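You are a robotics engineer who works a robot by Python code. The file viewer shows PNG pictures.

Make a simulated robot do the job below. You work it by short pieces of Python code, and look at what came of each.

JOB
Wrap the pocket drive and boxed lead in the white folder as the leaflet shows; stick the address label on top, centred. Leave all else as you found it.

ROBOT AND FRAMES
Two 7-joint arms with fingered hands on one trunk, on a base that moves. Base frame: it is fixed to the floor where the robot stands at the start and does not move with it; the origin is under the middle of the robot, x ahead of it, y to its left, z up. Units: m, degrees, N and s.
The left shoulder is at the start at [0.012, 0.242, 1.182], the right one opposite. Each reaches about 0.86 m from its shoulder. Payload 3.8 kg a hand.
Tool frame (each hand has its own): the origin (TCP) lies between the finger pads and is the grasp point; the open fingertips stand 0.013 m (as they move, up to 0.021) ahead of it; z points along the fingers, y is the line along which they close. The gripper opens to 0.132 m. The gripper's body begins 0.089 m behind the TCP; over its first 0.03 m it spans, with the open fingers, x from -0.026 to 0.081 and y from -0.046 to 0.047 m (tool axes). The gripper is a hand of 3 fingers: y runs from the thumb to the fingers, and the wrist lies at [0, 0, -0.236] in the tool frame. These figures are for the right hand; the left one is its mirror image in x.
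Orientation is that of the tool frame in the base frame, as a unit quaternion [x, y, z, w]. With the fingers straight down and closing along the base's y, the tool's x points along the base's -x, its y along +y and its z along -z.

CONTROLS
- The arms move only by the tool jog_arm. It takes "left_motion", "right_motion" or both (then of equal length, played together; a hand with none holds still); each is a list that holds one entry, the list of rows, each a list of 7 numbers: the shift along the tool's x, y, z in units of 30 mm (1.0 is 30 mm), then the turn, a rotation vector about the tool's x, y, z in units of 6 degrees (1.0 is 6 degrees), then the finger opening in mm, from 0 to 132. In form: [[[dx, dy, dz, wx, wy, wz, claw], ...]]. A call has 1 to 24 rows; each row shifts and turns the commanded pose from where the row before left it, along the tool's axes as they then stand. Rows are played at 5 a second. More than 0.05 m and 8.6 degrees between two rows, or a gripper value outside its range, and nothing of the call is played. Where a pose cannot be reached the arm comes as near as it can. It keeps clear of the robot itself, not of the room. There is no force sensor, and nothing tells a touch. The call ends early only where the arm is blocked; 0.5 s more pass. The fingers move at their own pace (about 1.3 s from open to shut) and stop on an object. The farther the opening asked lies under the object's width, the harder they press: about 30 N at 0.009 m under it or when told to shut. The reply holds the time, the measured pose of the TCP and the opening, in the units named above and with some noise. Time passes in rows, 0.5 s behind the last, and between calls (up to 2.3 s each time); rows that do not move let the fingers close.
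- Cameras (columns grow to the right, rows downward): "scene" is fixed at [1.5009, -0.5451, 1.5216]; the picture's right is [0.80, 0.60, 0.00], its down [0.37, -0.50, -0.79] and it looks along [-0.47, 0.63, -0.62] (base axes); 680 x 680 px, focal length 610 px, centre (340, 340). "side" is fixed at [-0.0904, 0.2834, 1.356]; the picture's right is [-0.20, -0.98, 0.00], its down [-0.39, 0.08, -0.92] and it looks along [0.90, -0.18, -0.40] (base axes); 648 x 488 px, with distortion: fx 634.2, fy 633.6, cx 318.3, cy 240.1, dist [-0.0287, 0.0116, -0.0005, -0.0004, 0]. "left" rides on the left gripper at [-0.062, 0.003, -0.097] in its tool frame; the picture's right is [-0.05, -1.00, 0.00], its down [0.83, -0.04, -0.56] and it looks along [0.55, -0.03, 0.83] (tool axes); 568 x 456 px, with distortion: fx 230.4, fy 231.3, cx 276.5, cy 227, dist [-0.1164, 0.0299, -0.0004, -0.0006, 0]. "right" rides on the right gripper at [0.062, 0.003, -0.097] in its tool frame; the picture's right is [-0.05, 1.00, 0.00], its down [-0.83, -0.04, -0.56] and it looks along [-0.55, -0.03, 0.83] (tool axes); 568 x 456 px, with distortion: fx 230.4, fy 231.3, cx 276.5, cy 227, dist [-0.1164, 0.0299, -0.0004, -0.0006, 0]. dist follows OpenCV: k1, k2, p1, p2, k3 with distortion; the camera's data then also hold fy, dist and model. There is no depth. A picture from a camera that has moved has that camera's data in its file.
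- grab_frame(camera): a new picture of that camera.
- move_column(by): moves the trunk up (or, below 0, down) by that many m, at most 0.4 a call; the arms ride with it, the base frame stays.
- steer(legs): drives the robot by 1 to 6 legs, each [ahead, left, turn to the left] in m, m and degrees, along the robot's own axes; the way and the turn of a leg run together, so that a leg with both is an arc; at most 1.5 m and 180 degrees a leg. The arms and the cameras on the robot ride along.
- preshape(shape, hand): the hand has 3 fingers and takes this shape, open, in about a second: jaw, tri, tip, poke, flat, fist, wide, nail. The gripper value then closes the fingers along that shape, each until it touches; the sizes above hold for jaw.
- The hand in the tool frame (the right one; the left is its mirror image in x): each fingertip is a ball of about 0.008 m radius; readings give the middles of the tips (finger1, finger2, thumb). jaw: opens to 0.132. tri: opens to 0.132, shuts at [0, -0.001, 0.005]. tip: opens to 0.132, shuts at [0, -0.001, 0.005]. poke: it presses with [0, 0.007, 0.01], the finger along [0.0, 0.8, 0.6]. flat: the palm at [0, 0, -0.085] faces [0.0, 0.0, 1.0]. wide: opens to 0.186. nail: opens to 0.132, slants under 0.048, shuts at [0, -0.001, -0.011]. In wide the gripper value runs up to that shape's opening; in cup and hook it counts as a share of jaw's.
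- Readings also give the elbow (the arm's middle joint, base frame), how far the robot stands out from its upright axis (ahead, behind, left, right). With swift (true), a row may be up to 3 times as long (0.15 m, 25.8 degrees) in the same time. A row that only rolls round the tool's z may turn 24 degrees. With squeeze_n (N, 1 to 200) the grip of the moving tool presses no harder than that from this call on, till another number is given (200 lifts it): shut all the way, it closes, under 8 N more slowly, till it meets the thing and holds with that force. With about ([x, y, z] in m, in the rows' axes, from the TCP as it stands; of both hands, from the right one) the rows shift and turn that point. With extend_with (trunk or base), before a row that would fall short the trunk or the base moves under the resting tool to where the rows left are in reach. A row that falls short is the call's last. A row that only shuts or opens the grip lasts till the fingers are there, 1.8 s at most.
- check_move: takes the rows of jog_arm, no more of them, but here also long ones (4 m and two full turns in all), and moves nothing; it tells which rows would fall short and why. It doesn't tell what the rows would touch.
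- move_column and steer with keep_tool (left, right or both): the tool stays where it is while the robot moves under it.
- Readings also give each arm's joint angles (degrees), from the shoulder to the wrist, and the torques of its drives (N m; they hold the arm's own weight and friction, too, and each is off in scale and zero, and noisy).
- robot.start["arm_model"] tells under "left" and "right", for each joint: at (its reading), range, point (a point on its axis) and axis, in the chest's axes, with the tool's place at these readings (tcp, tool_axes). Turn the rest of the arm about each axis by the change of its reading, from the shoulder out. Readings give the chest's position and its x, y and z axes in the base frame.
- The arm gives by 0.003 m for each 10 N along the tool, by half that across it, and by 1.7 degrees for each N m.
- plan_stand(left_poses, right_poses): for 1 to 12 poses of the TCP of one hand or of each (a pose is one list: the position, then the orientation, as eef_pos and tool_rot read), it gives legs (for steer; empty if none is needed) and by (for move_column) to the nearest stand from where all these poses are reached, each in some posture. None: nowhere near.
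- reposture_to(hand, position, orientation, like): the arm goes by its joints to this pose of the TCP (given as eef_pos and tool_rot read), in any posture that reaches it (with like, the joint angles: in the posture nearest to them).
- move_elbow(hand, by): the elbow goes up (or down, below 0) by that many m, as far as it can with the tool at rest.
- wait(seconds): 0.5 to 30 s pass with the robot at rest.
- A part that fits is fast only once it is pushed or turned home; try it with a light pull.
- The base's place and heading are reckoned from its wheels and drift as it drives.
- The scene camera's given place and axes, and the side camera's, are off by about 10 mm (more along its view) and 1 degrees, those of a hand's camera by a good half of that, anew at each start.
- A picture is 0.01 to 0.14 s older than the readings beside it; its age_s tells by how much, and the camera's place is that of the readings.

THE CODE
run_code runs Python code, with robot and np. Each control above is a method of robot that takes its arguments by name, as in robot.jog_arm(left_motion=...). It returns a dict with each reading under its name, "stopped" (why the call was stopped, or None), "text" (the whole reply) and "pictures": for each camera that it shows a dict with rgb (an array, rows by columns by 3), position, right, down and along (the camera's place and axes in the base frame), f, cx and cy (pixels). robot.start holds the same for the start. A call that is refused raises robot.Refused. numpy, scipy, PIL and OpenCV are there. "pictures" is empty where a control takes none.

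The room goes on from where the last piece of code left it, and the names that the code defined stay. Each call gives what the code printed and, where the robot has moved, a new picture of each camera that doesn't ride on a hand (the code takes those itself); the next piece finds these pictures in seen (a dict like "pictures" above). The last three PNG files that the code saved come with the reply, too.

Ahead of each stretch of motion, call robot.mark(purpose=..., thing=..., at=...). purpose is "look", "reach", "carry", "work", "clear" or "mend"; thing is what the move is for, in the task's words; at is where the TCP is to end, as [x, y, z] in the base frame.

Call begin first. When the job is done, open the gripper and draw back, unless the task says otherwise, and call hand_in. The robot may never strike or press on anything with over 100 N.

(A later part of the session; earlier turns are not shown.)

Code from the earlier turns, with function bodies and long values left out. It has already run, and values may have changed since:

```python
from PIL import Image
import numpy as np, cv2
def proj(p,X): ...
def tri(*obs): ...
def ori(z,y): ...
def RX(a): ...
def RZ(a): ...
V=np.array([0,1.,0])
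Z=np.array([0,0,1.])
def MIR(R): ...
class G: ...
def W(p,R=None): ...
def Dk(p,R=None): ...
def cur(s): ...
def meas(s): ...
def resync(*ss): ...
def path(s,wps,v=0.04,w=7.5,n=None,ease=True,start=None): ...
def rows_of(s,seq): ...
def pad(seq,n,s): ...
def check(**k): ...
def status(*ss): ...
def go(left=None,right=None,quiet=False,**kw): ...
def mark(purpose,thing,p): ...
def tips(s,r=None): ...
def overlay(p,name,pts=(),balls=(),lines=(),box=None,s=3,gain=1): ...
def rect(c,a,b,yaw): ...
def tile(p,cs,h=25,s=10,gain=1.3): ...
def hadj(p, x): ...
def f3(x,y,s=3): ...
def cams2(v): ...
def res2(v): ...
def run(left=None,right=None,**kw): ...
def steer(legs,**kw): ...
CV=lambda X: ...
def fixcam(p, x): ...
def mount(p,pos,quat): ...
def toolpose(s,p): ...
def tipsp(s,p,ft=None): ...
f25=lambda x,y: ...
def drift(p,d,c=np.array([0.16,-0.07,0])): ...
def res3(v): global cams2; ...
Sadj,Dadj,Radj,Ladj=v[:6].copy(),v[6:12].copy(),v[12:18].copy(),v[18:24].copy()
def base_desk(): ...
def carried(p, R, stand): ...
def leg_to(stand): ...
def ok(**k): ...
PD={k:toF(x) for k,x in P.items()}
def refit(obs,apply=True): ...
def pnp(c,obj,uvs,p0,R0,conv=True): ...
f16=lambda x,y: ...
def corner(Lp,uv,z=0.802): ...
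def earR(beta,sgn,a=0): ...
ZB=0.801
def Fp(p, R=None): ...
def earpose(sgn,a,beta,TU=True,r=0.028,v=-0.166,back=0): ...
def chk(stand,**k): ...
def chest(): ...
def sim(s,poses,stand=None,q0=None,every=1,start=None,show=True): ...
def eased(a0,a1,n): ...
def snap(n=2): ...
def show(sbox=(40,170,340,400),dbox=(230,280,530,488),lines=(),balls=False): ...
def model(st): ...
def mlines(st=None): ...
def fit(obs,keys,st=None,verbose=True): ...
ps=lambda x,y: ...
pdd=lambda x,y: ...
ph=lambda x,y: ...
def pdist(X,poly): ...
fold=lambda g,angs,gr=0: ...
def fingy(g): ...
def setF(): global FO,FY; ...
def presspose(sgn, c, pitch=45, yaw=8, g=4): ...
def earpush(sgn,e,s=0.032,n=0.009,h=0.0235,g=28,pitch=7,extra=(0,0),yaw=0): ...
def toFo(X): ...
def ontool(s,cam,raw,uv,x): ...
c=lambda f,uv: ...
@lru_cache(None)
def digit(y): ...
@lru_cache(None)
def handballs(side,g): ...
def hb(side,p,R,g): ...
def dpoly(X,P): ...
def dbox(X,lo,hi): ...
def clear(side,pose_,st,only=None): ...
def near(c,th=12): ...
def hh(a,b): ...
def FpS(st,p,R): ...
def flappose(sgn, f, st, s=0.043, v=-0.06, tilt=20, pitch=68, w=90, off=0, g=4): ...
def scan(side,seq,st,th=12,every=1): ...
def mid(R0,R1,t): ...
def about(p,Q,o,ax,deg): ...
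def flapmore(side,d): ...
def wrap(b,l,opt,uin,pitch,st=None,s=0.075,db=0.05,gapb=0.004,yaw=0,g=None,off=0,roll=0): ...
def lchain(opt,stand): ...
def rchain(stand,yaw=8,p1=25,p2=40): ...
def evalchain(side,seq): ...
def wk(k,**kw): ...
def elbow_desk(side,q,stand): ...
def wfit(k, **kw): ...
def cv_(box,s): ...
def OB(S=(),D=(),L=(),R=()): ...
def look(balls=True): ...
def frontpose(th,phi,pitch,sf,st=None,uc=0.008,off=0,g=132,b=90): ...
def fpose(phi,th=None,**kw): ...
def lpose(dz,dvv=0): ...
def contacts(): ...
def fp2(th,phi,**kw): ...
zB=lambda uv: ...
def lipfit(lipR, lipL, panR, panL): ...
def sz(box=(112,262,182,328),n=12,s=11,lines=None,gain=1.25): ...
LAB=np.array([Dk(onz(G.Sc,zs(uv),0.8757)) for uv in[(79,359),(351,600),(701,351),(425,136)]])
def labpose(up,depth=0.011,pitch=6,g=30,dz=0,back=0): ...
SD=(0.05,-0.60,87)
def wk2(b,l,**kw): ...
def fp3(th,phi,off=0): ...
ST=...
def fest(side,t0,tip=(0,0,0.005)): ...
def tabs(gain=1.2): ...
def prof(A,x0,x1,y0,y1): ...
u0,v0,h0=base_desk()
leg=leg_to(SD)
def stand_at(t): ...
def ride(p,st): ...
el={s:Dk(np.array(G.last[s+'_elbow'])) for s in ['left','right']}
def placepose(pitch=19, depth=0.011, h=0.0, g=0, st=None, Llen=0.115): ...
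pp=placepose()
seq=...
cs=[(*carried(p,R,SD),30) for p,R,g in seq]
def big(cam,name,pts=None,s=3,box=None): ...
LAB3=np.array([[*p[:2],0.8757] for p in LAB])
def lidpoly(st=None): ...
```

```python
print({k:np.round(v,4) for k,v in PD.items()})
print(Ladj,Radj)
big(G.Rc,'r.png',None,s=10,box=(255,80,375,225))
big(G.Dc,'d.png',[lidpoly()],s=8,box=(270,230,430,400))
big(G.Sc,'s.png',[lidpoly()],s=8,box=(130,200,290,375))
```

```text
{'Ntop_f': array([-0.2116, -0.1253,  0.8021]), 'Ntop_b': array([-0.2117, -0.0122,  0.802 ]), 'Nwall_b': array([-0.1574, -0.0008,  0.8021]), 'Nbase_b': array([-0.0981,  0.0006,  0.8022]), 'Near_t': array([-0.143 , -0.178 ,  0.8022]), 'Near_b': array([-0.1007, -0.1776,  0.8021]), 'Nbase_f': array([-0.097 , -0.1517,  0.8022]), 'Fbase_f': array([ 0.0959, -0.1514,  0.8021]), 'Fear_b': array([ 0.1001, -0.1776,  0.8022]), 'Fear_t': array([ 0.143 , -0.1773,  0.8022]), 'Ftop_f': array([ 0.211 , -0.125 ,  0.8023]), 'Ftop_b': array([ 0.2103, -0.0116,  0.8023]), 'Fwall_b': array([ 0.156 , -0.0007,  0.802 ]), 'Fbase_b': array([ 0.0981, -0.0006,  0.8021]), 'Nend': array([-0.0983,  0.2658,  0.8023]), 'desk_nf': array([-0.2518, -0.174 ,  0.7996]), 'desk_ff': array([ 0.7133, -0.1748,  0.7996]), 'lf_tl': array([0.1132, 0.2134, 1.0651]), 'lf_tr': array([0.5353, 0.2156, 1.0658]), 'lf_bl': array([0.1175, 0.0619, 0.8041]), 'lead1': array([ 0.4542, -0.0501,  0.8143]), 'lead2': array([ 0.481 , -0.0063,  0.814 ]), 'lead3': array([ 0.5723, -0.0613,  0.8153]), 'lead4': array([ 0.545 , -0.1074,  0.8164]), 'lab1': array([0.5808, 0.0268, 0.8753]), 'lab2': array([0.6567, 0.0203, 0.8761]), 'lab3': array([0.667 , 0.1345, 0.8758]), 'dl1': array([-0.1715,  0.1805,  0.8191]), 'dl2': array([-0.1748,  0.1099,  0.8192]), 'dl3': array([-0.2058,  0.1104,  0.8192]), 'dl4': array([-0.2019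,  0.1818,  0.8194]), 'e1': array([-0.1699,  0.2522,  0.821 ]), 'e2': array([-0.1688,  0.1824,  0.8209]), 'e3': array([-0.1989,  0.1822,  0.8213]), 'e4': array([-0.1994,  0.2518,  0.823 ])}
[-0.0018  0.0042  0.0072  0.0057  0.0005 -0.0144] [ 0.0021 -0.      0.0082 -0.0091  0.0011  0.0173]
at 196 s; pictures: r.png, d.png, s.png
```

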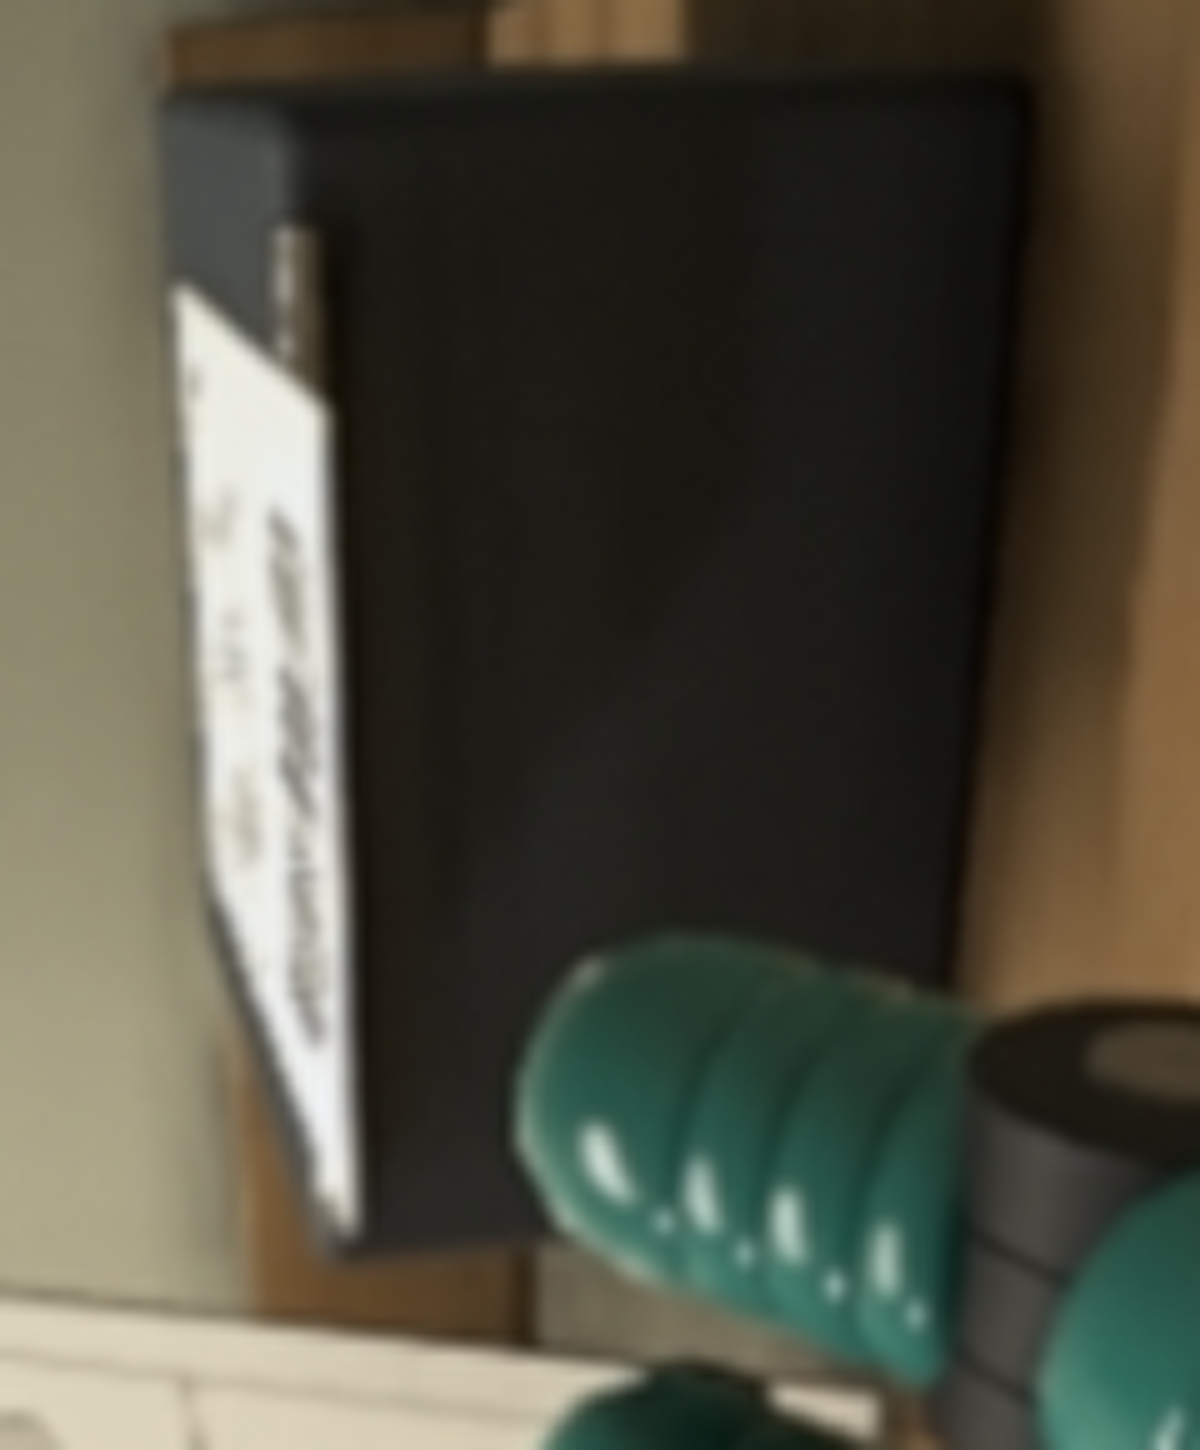

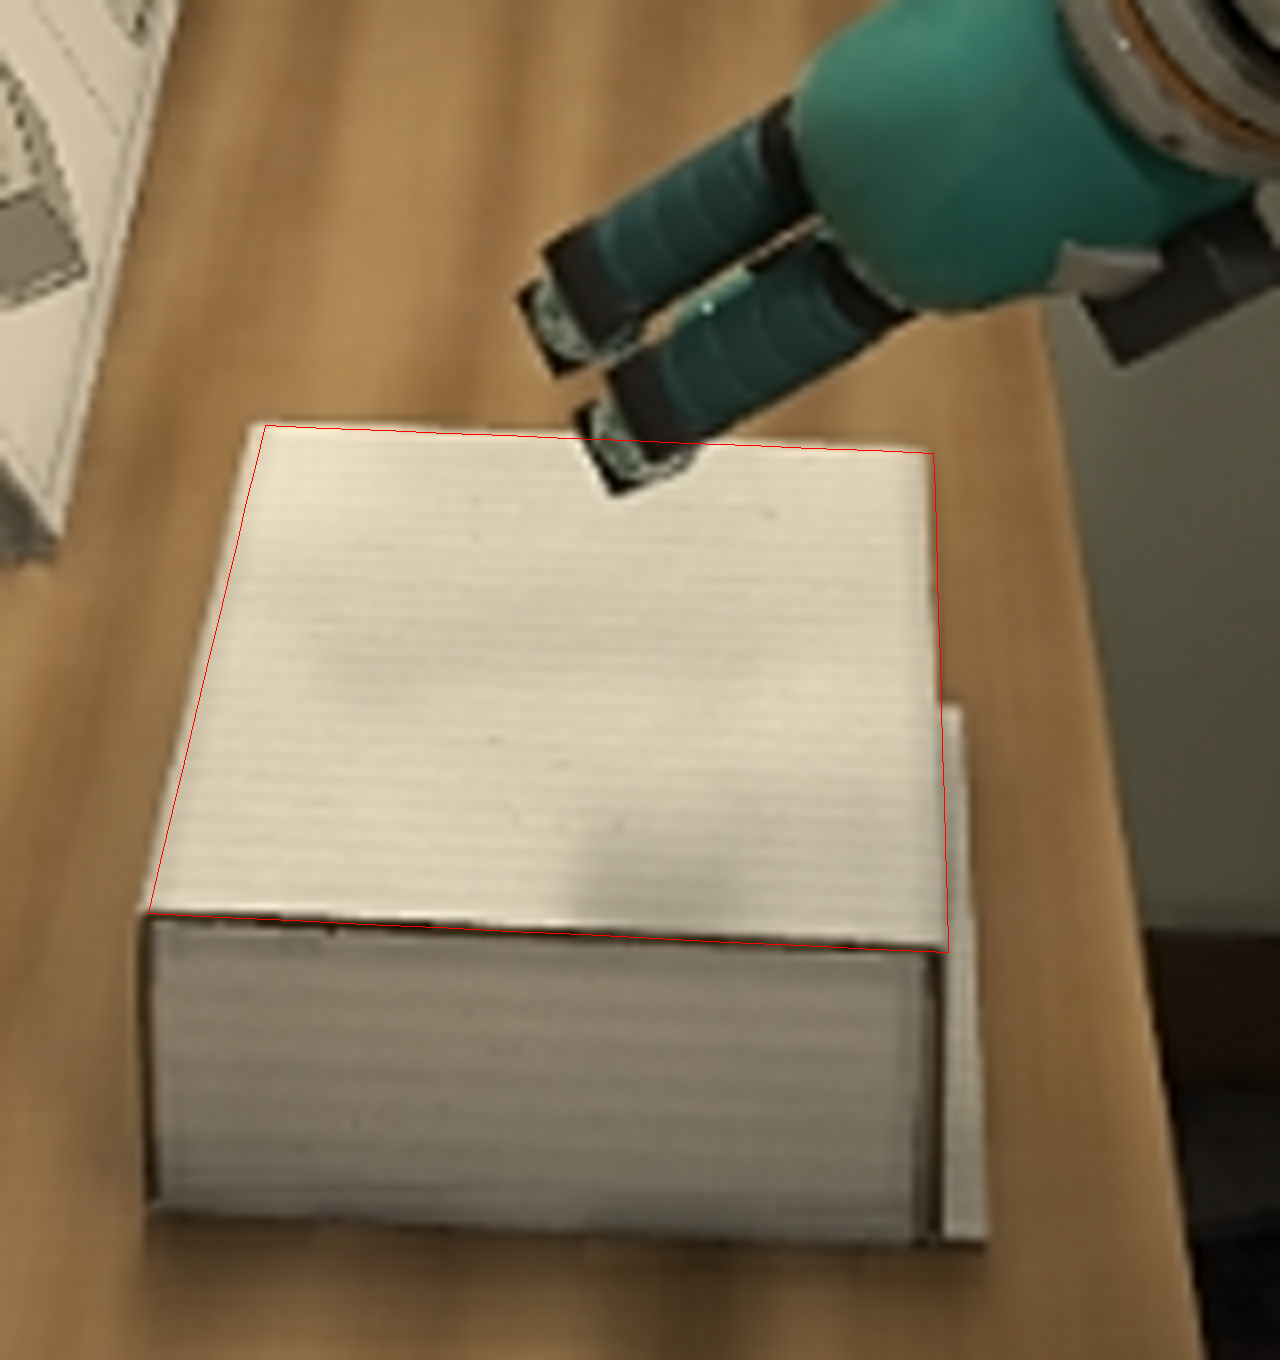

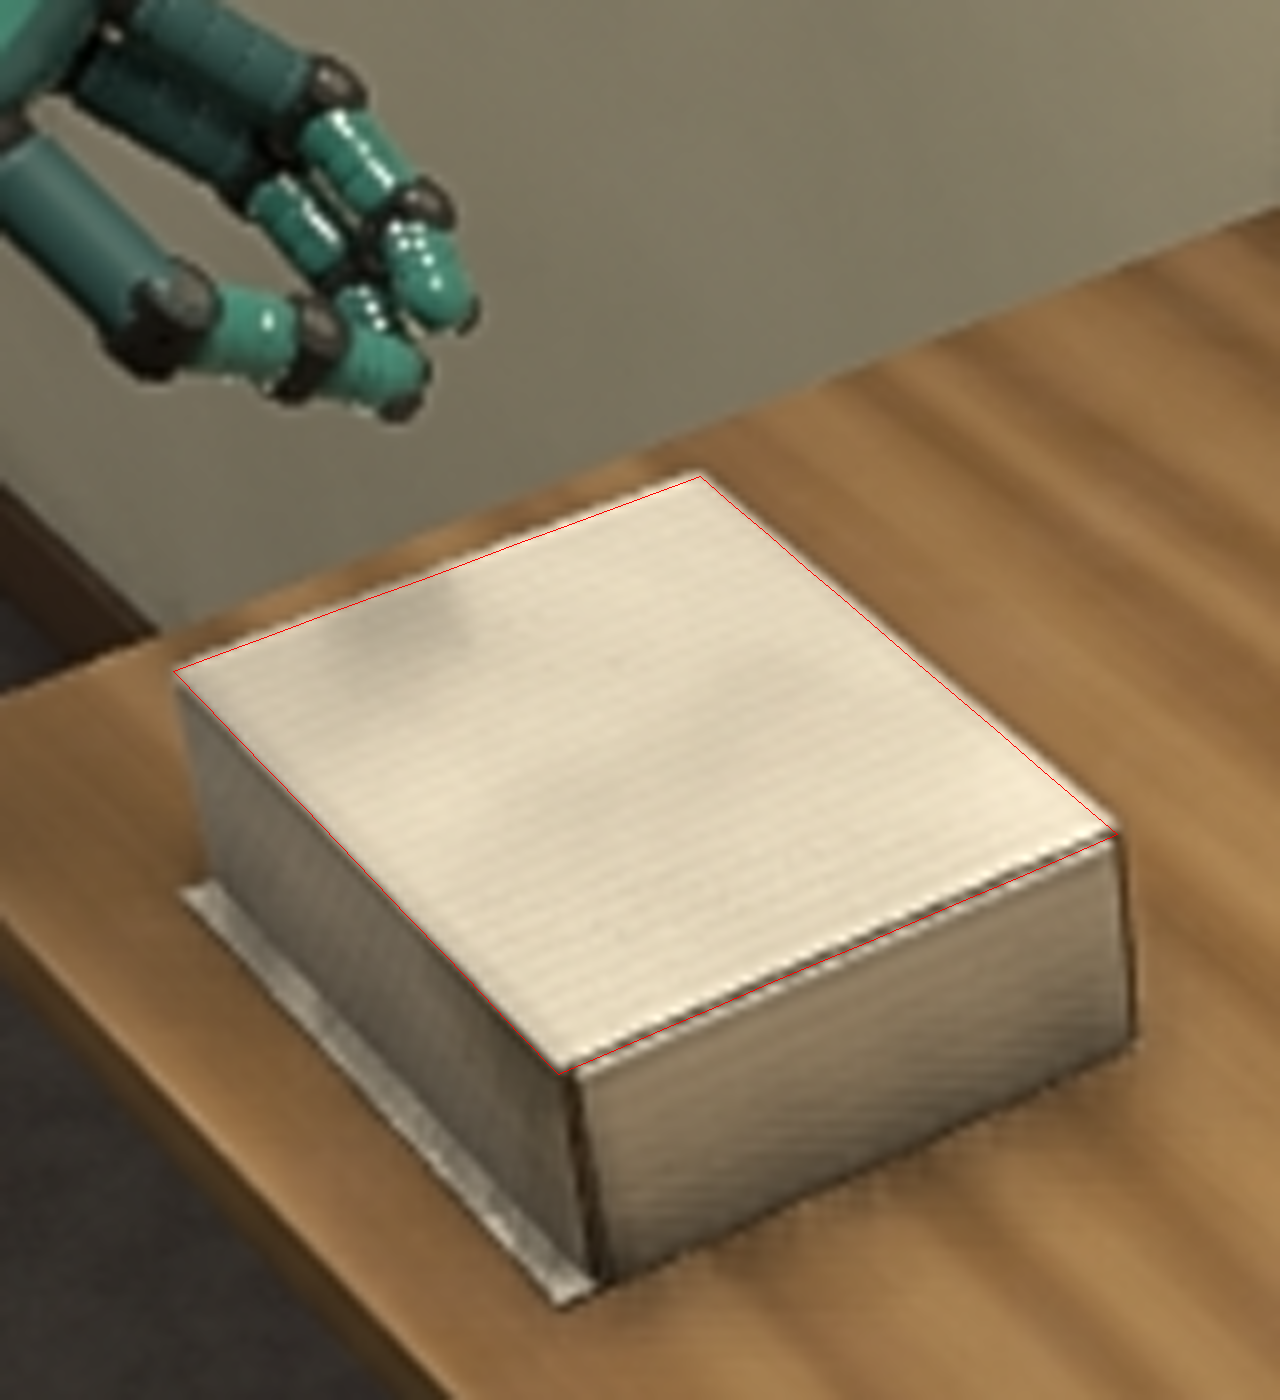

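```python
def px(box,s,uv): return (np.array(uv,float)+0.5)/s-0.5+box[:2]
sD={'bR':(250,421),'fR':(930,452),'fL':(945,945),'bL':(140,908)}
sS={'bL':(698,469),'bR':(1119,823),'fR':(564,1070),'fL':(173,668)}
LID={}
for k in sD:
    X,e=tri((G.Dc,px((270,230),8,sD[k])),(G.Sc,px((130,200),8,sS[k])));LID[k]=Dk(X);print(k,np.round(LID[k],4),np.round(e,4))
o3=lambda uv:px((0,0),3,uv);oR=lambda uv:px((255,80),10,uv)
obs=[(G.Lc,LID['bR'],o3((955,284))),(G.Lc,LID['fR'],o3((1252,556))),(G.Lc,LID['fL'],o3((821,990))),(G.Lc,PD['lf_bl'],o3((931,264))),(G.Lc,PD['desk_nf'],o3((667,1291))),
(G.Rc,LAB3[2],oR((172,280))),(G.Rc,LAB3[1],oR((330,402))),(G.Rc,LAB3[0],oR((358,1250))),(G.Rc,LAB3[3],oR((207,880))),(G.Rc,PD['lf_tr'],o3((505,600))),(G.Rc,PD['lf_tl'],o3((646,1050))),(G.Rc,PD['lf_bl'],o3((986,1176)))]
refit(obs[:5],False);refit(obs[5:],False);refit(obs,False)
```

```text
bR [0.0584 0.0123 0.865 ] [0.0006 0.0006]
fR [ 0.0556 -0.1315  0.8638] [0.0004 0.0004]
fL [-0.1388 -0.1259  0.8646] [0.0003 0.0003]
bL [-0.1358  0.0171  0.865 ] [0.0005 0.0005]
drift [0.001  0.0109 0.7081] rms px 0.9206721088882756 [-0.7 -0.6  0.4  0.3 -0.7 -0.4  1.5 -1.3  0.4  1.7]
drift [-0.0029  0.0082  0.4689] rms px 0.8165374775013974 [-0.1 -0.4 -1.7  0.2 -0.9  0.1  0.5 -0.6 -0.8  1.2  1.4 -0.6  0.   0.5]
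drift [-0.0014  0.0098  0.7968] rms px 1.7258604668123891 [-1.5  1.  -0.1  2.3 -1.6  2.8  0.7 -0.1 -0.2  4.3 -0.6 -0.9 -2.8 -1.8 -1.8 -3.   0.1 -1.9 -0.1  0.1  1.5 -1.4 -0.3 -0.8]
at 196 s; pictures: none, as the robot has not moved
```

```python
O_pre,R_pre=G.O.copy(),G.R.copy();obsL=obs[:5]
refit(obs[5:]);snap(4)
def tips(s): return np.array([Dk(np.array(t)) for t in (G.last[s+'_fingertips'].values() if isinstance(G.last[s+'_fingertips'],dict) else G.last[s+'_fingertips'])])
def circ(cam,c,r=0.008):
    d=W(c)-cam['position'];d/=np.linalg.norm(d);a=np.cross(d,[0,0,1]);a/=np.linalg.norm(a);b=np.cross(d,a)
    return np.array([Dk(W(c)+r*(np.cos(t)*a+np.sin(t)*b)) for t in np.linspace(0,2*np.pi,16,endpoint=False)])
T=tips('right');print(T)
big(G.Sc,'s.png',[LAB3]+[circ(G.Sc,t) for t in T],s=9,box=(420,420,620,590))
big(G.Dc,'d.png',[LAB3]+[circ(G.Dc,t) for t in T],s=12,box=(260,135,400,215))
print(cur('right'))
```

```text
drift [-0.0029  0.0082  0.4689] rms px 0.8165374775013974 [-0.1 -0.4 -1.7  0.2 -0.9  0.1  0.5 -0.6 -0.8  1.2  1.4 -0.6  0.   0.5]
[[-0.7362 -0.3035  0.0057]
 [-0.7586 -0.3102  0.0045]
 [-0.7336 -0.3549  0.0038]]
(array([ 0.6186, -0.0812,  0.9   ]), array([[ 0.9945, -0.0087,  0.1043],
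       [-0.1047, -0.1069,  0.9887],
       [ 0.0025, -0.9942, -0.1072]]))
at 196 s; pictures: s.png, d.png
```

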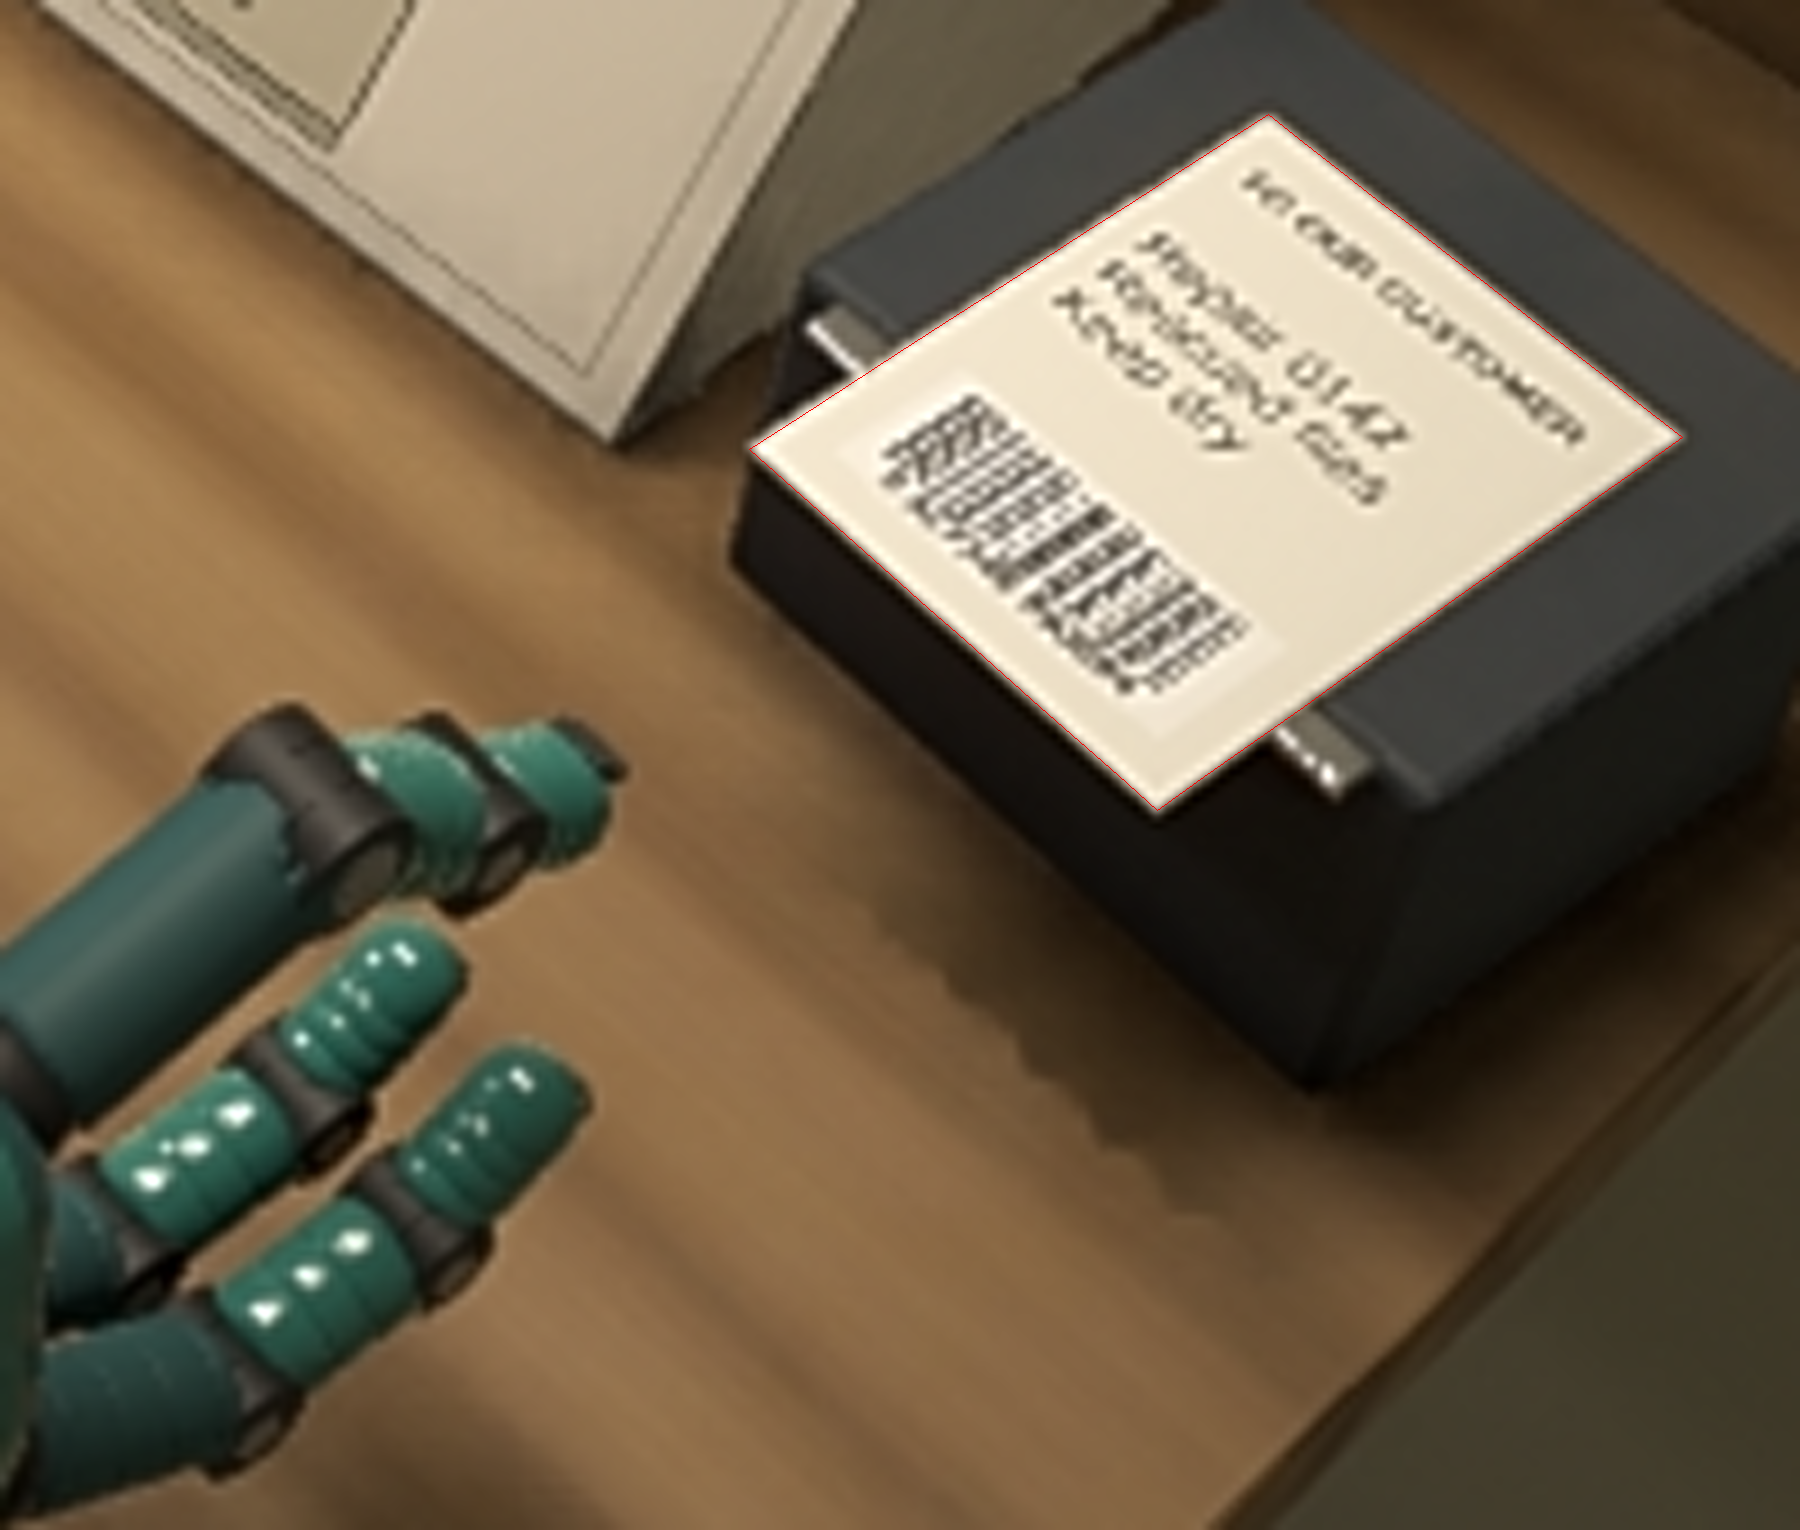

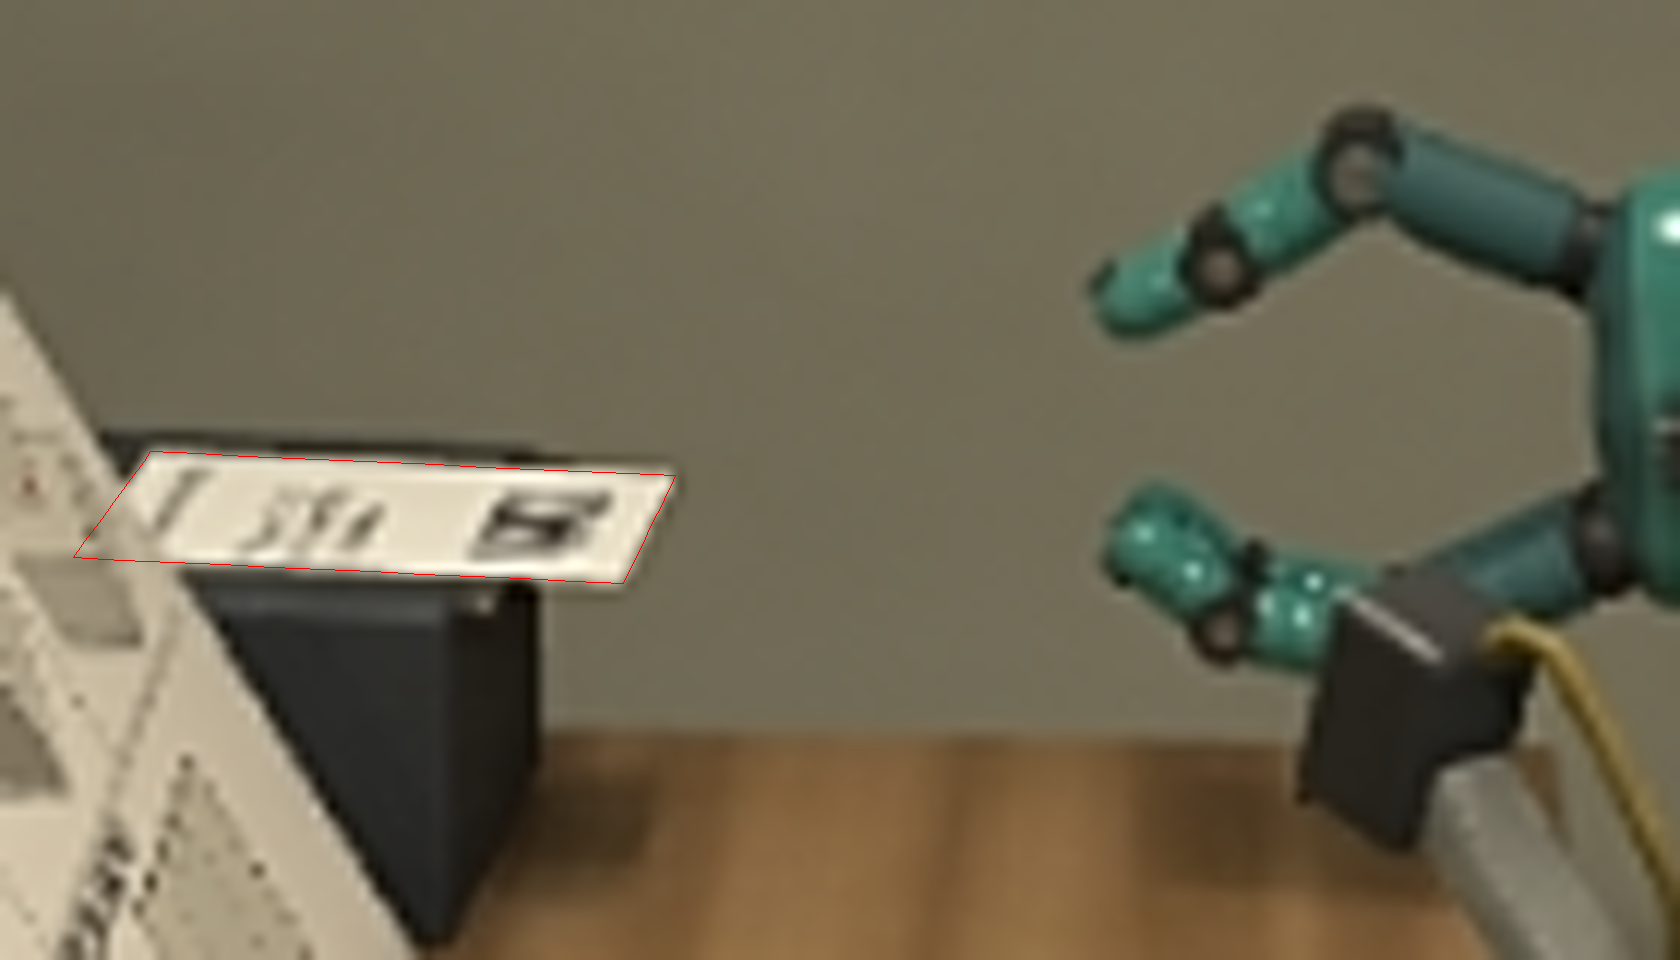

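```python
def tips(s):
    t=G.last[s+'_fingertips'];t=np.array(list(t.values()) if isinstance(t,dict) else t);p,R=meas(s)[:2];return p+t@R.T
T=tips('right');print(T)
big(G.Sc,'s.png',[LAB3]+[circ(G.Sc,t) for t in T],s=9,box=(420,420,620,590))
big(G.Dc,'d.png',[LAB3]+[circ(G.Dc,t) for t in T],s=12,box=(260,135,400,215))
```

```text
[[ 0.6309 -0.0795  0.8744]
 [ 0.6076 -0.0782  0.8751]
 [ 0.6205 -0.0749  0.9247]]
at 196 s; pictures: s.png, d.png
```

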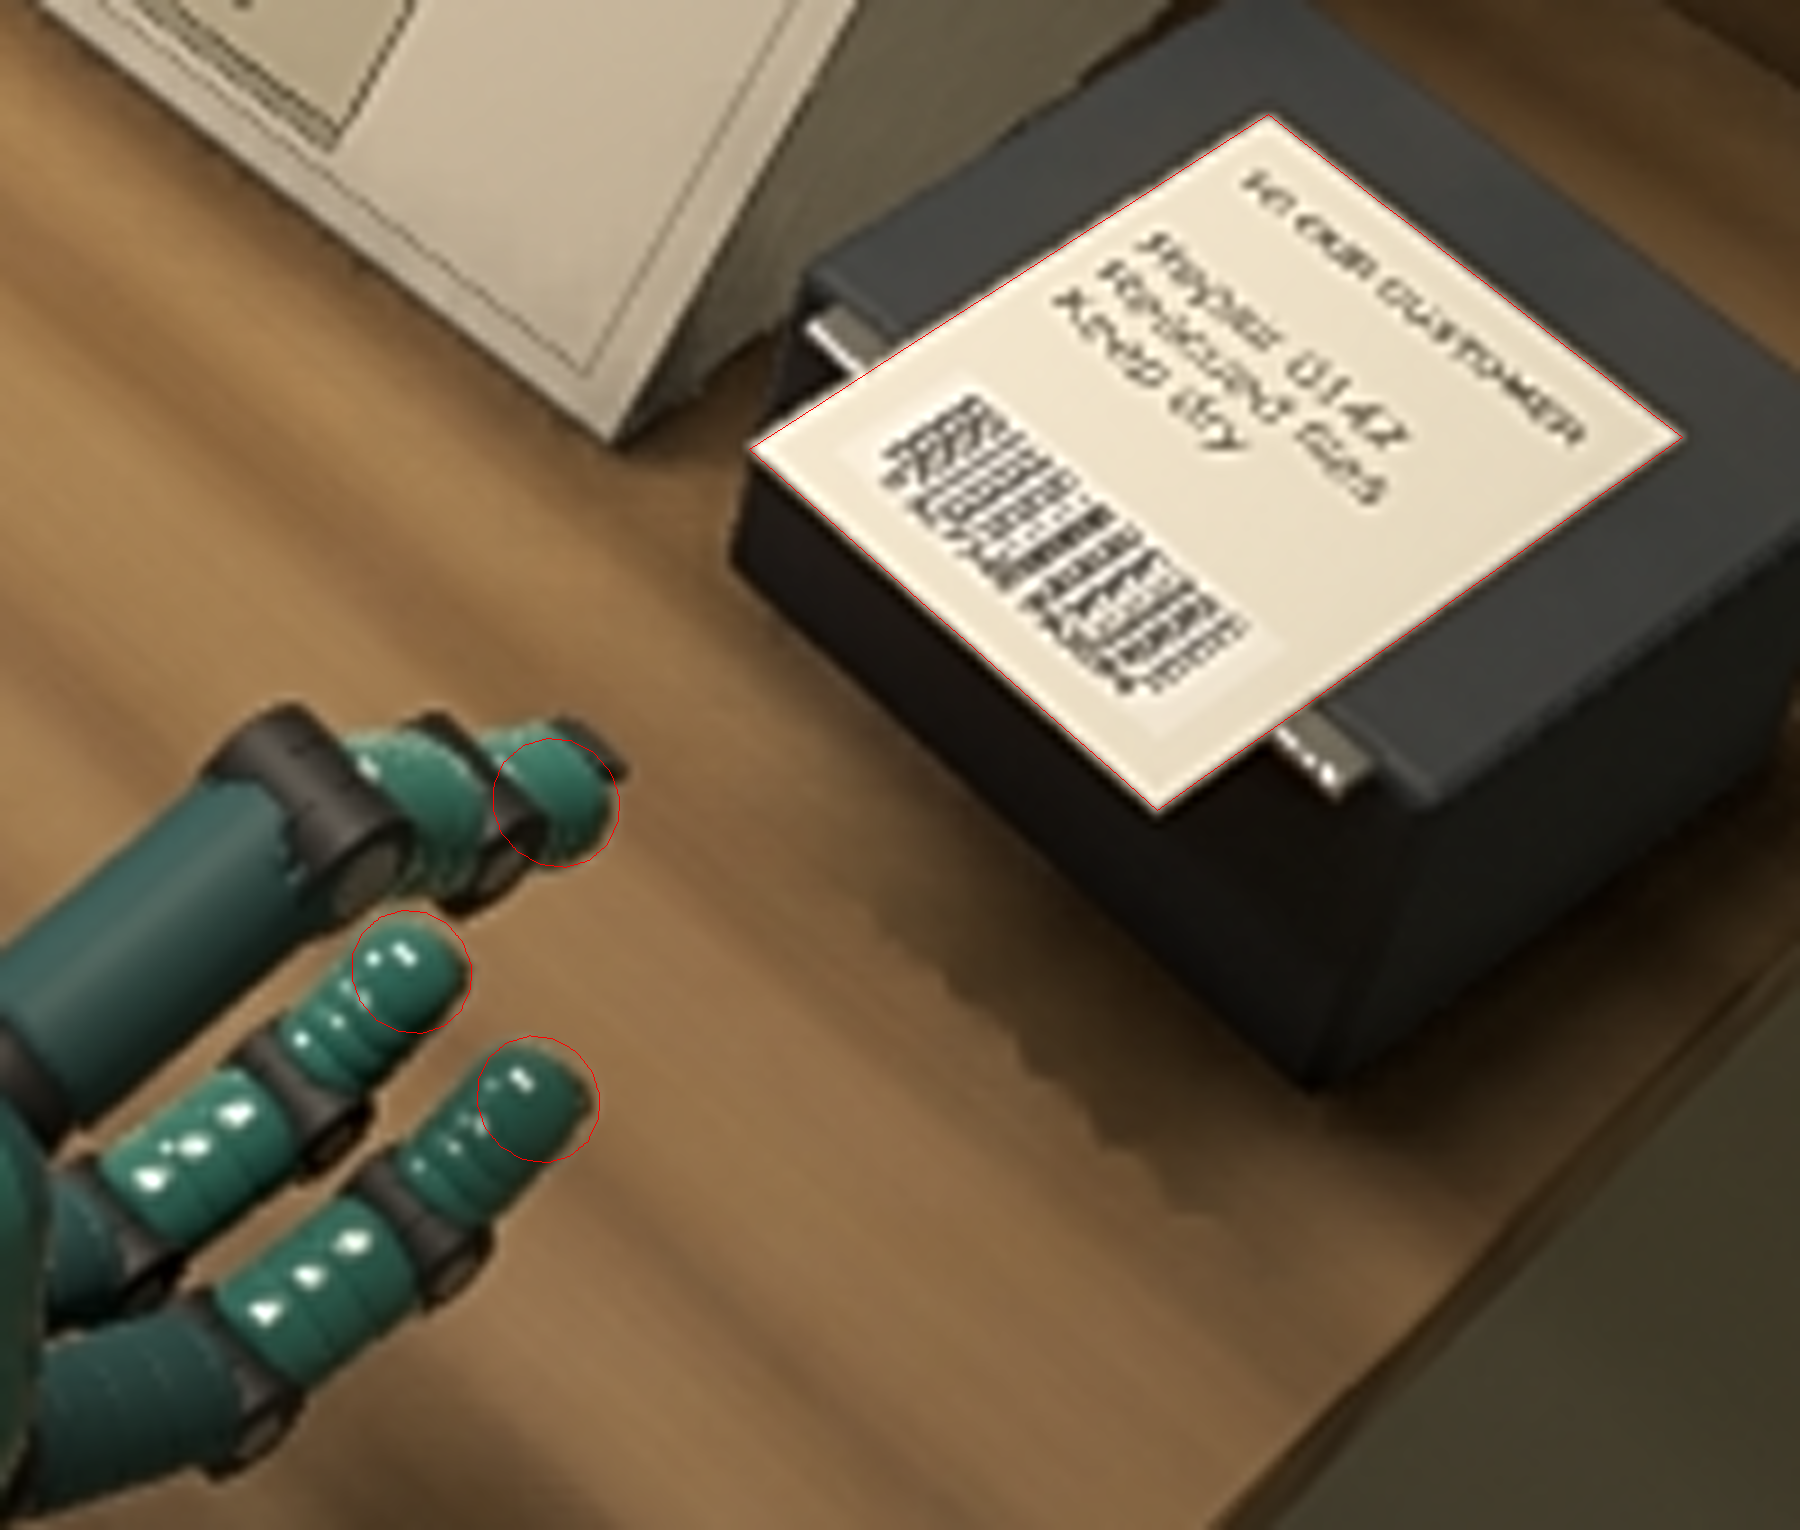

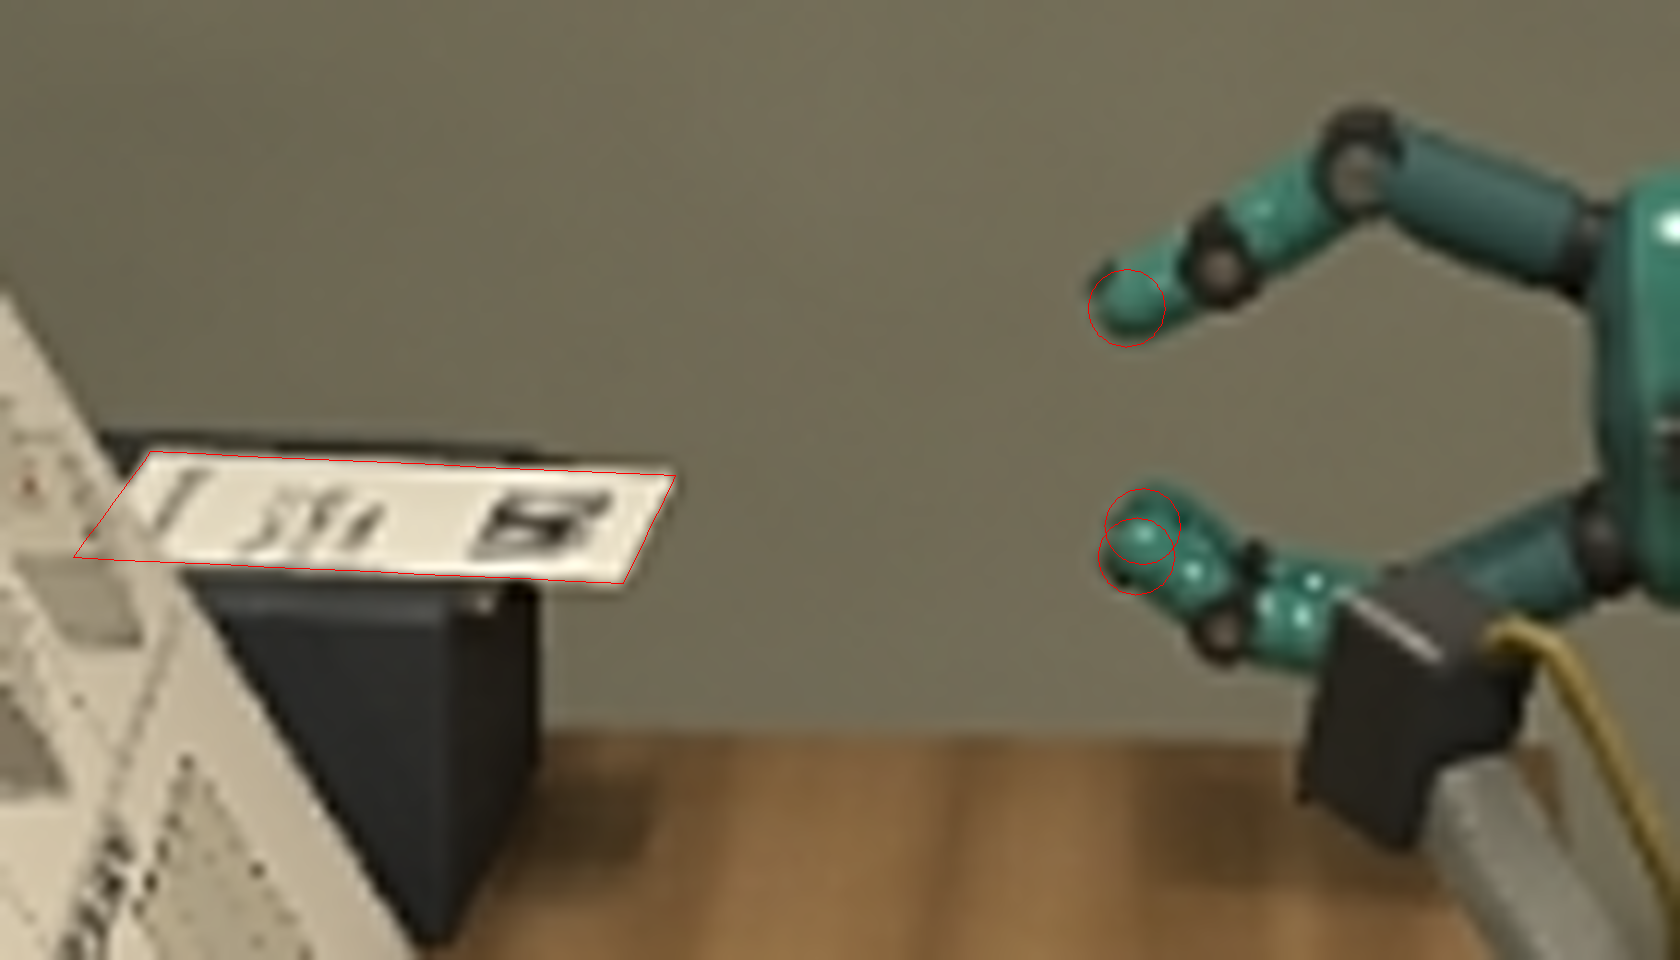

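```python
gp=labpose(-1,depth=0.011,pitch=3.4,g=20)
Rq=path('right',[labpose(-1,depth=0.011,pitch=3.4,g=24,back=0.035),gp],v=0.022)
print(len(Rq));scan('right',Rq,ST,th=15)
mark('reach','address label',gp[0])
run(right=Rq);snap(4)
T=tips('right')
big(G.Rc,'r.png',[LAB3],s=3)
big(G.Sc,'s.png',[LAB3]+[circ(G.Sc,t) for t in T],s=9,box=(450,420,640,590))
big(G.Dc,'d.png',[LAB3]+[circ(G.Dc,t) for t in T],s=12,box=(260,135,400,215))
```

```text
6
right at [0.6211 0.0308 0.8763] err mm [1.9 1.1 0.3] deg [ 0.   0.1 -0.3] gap 0.0196 q [31.9, 50.1, -26.2, 51.7, -139.3, -16.0, 18.4] tq [12.08, 11.63, 3.54, 3.24, 0.34, -0.97, -0.04]
at 199 s; pictures: scene, side, r.png, s.png, d.png
```

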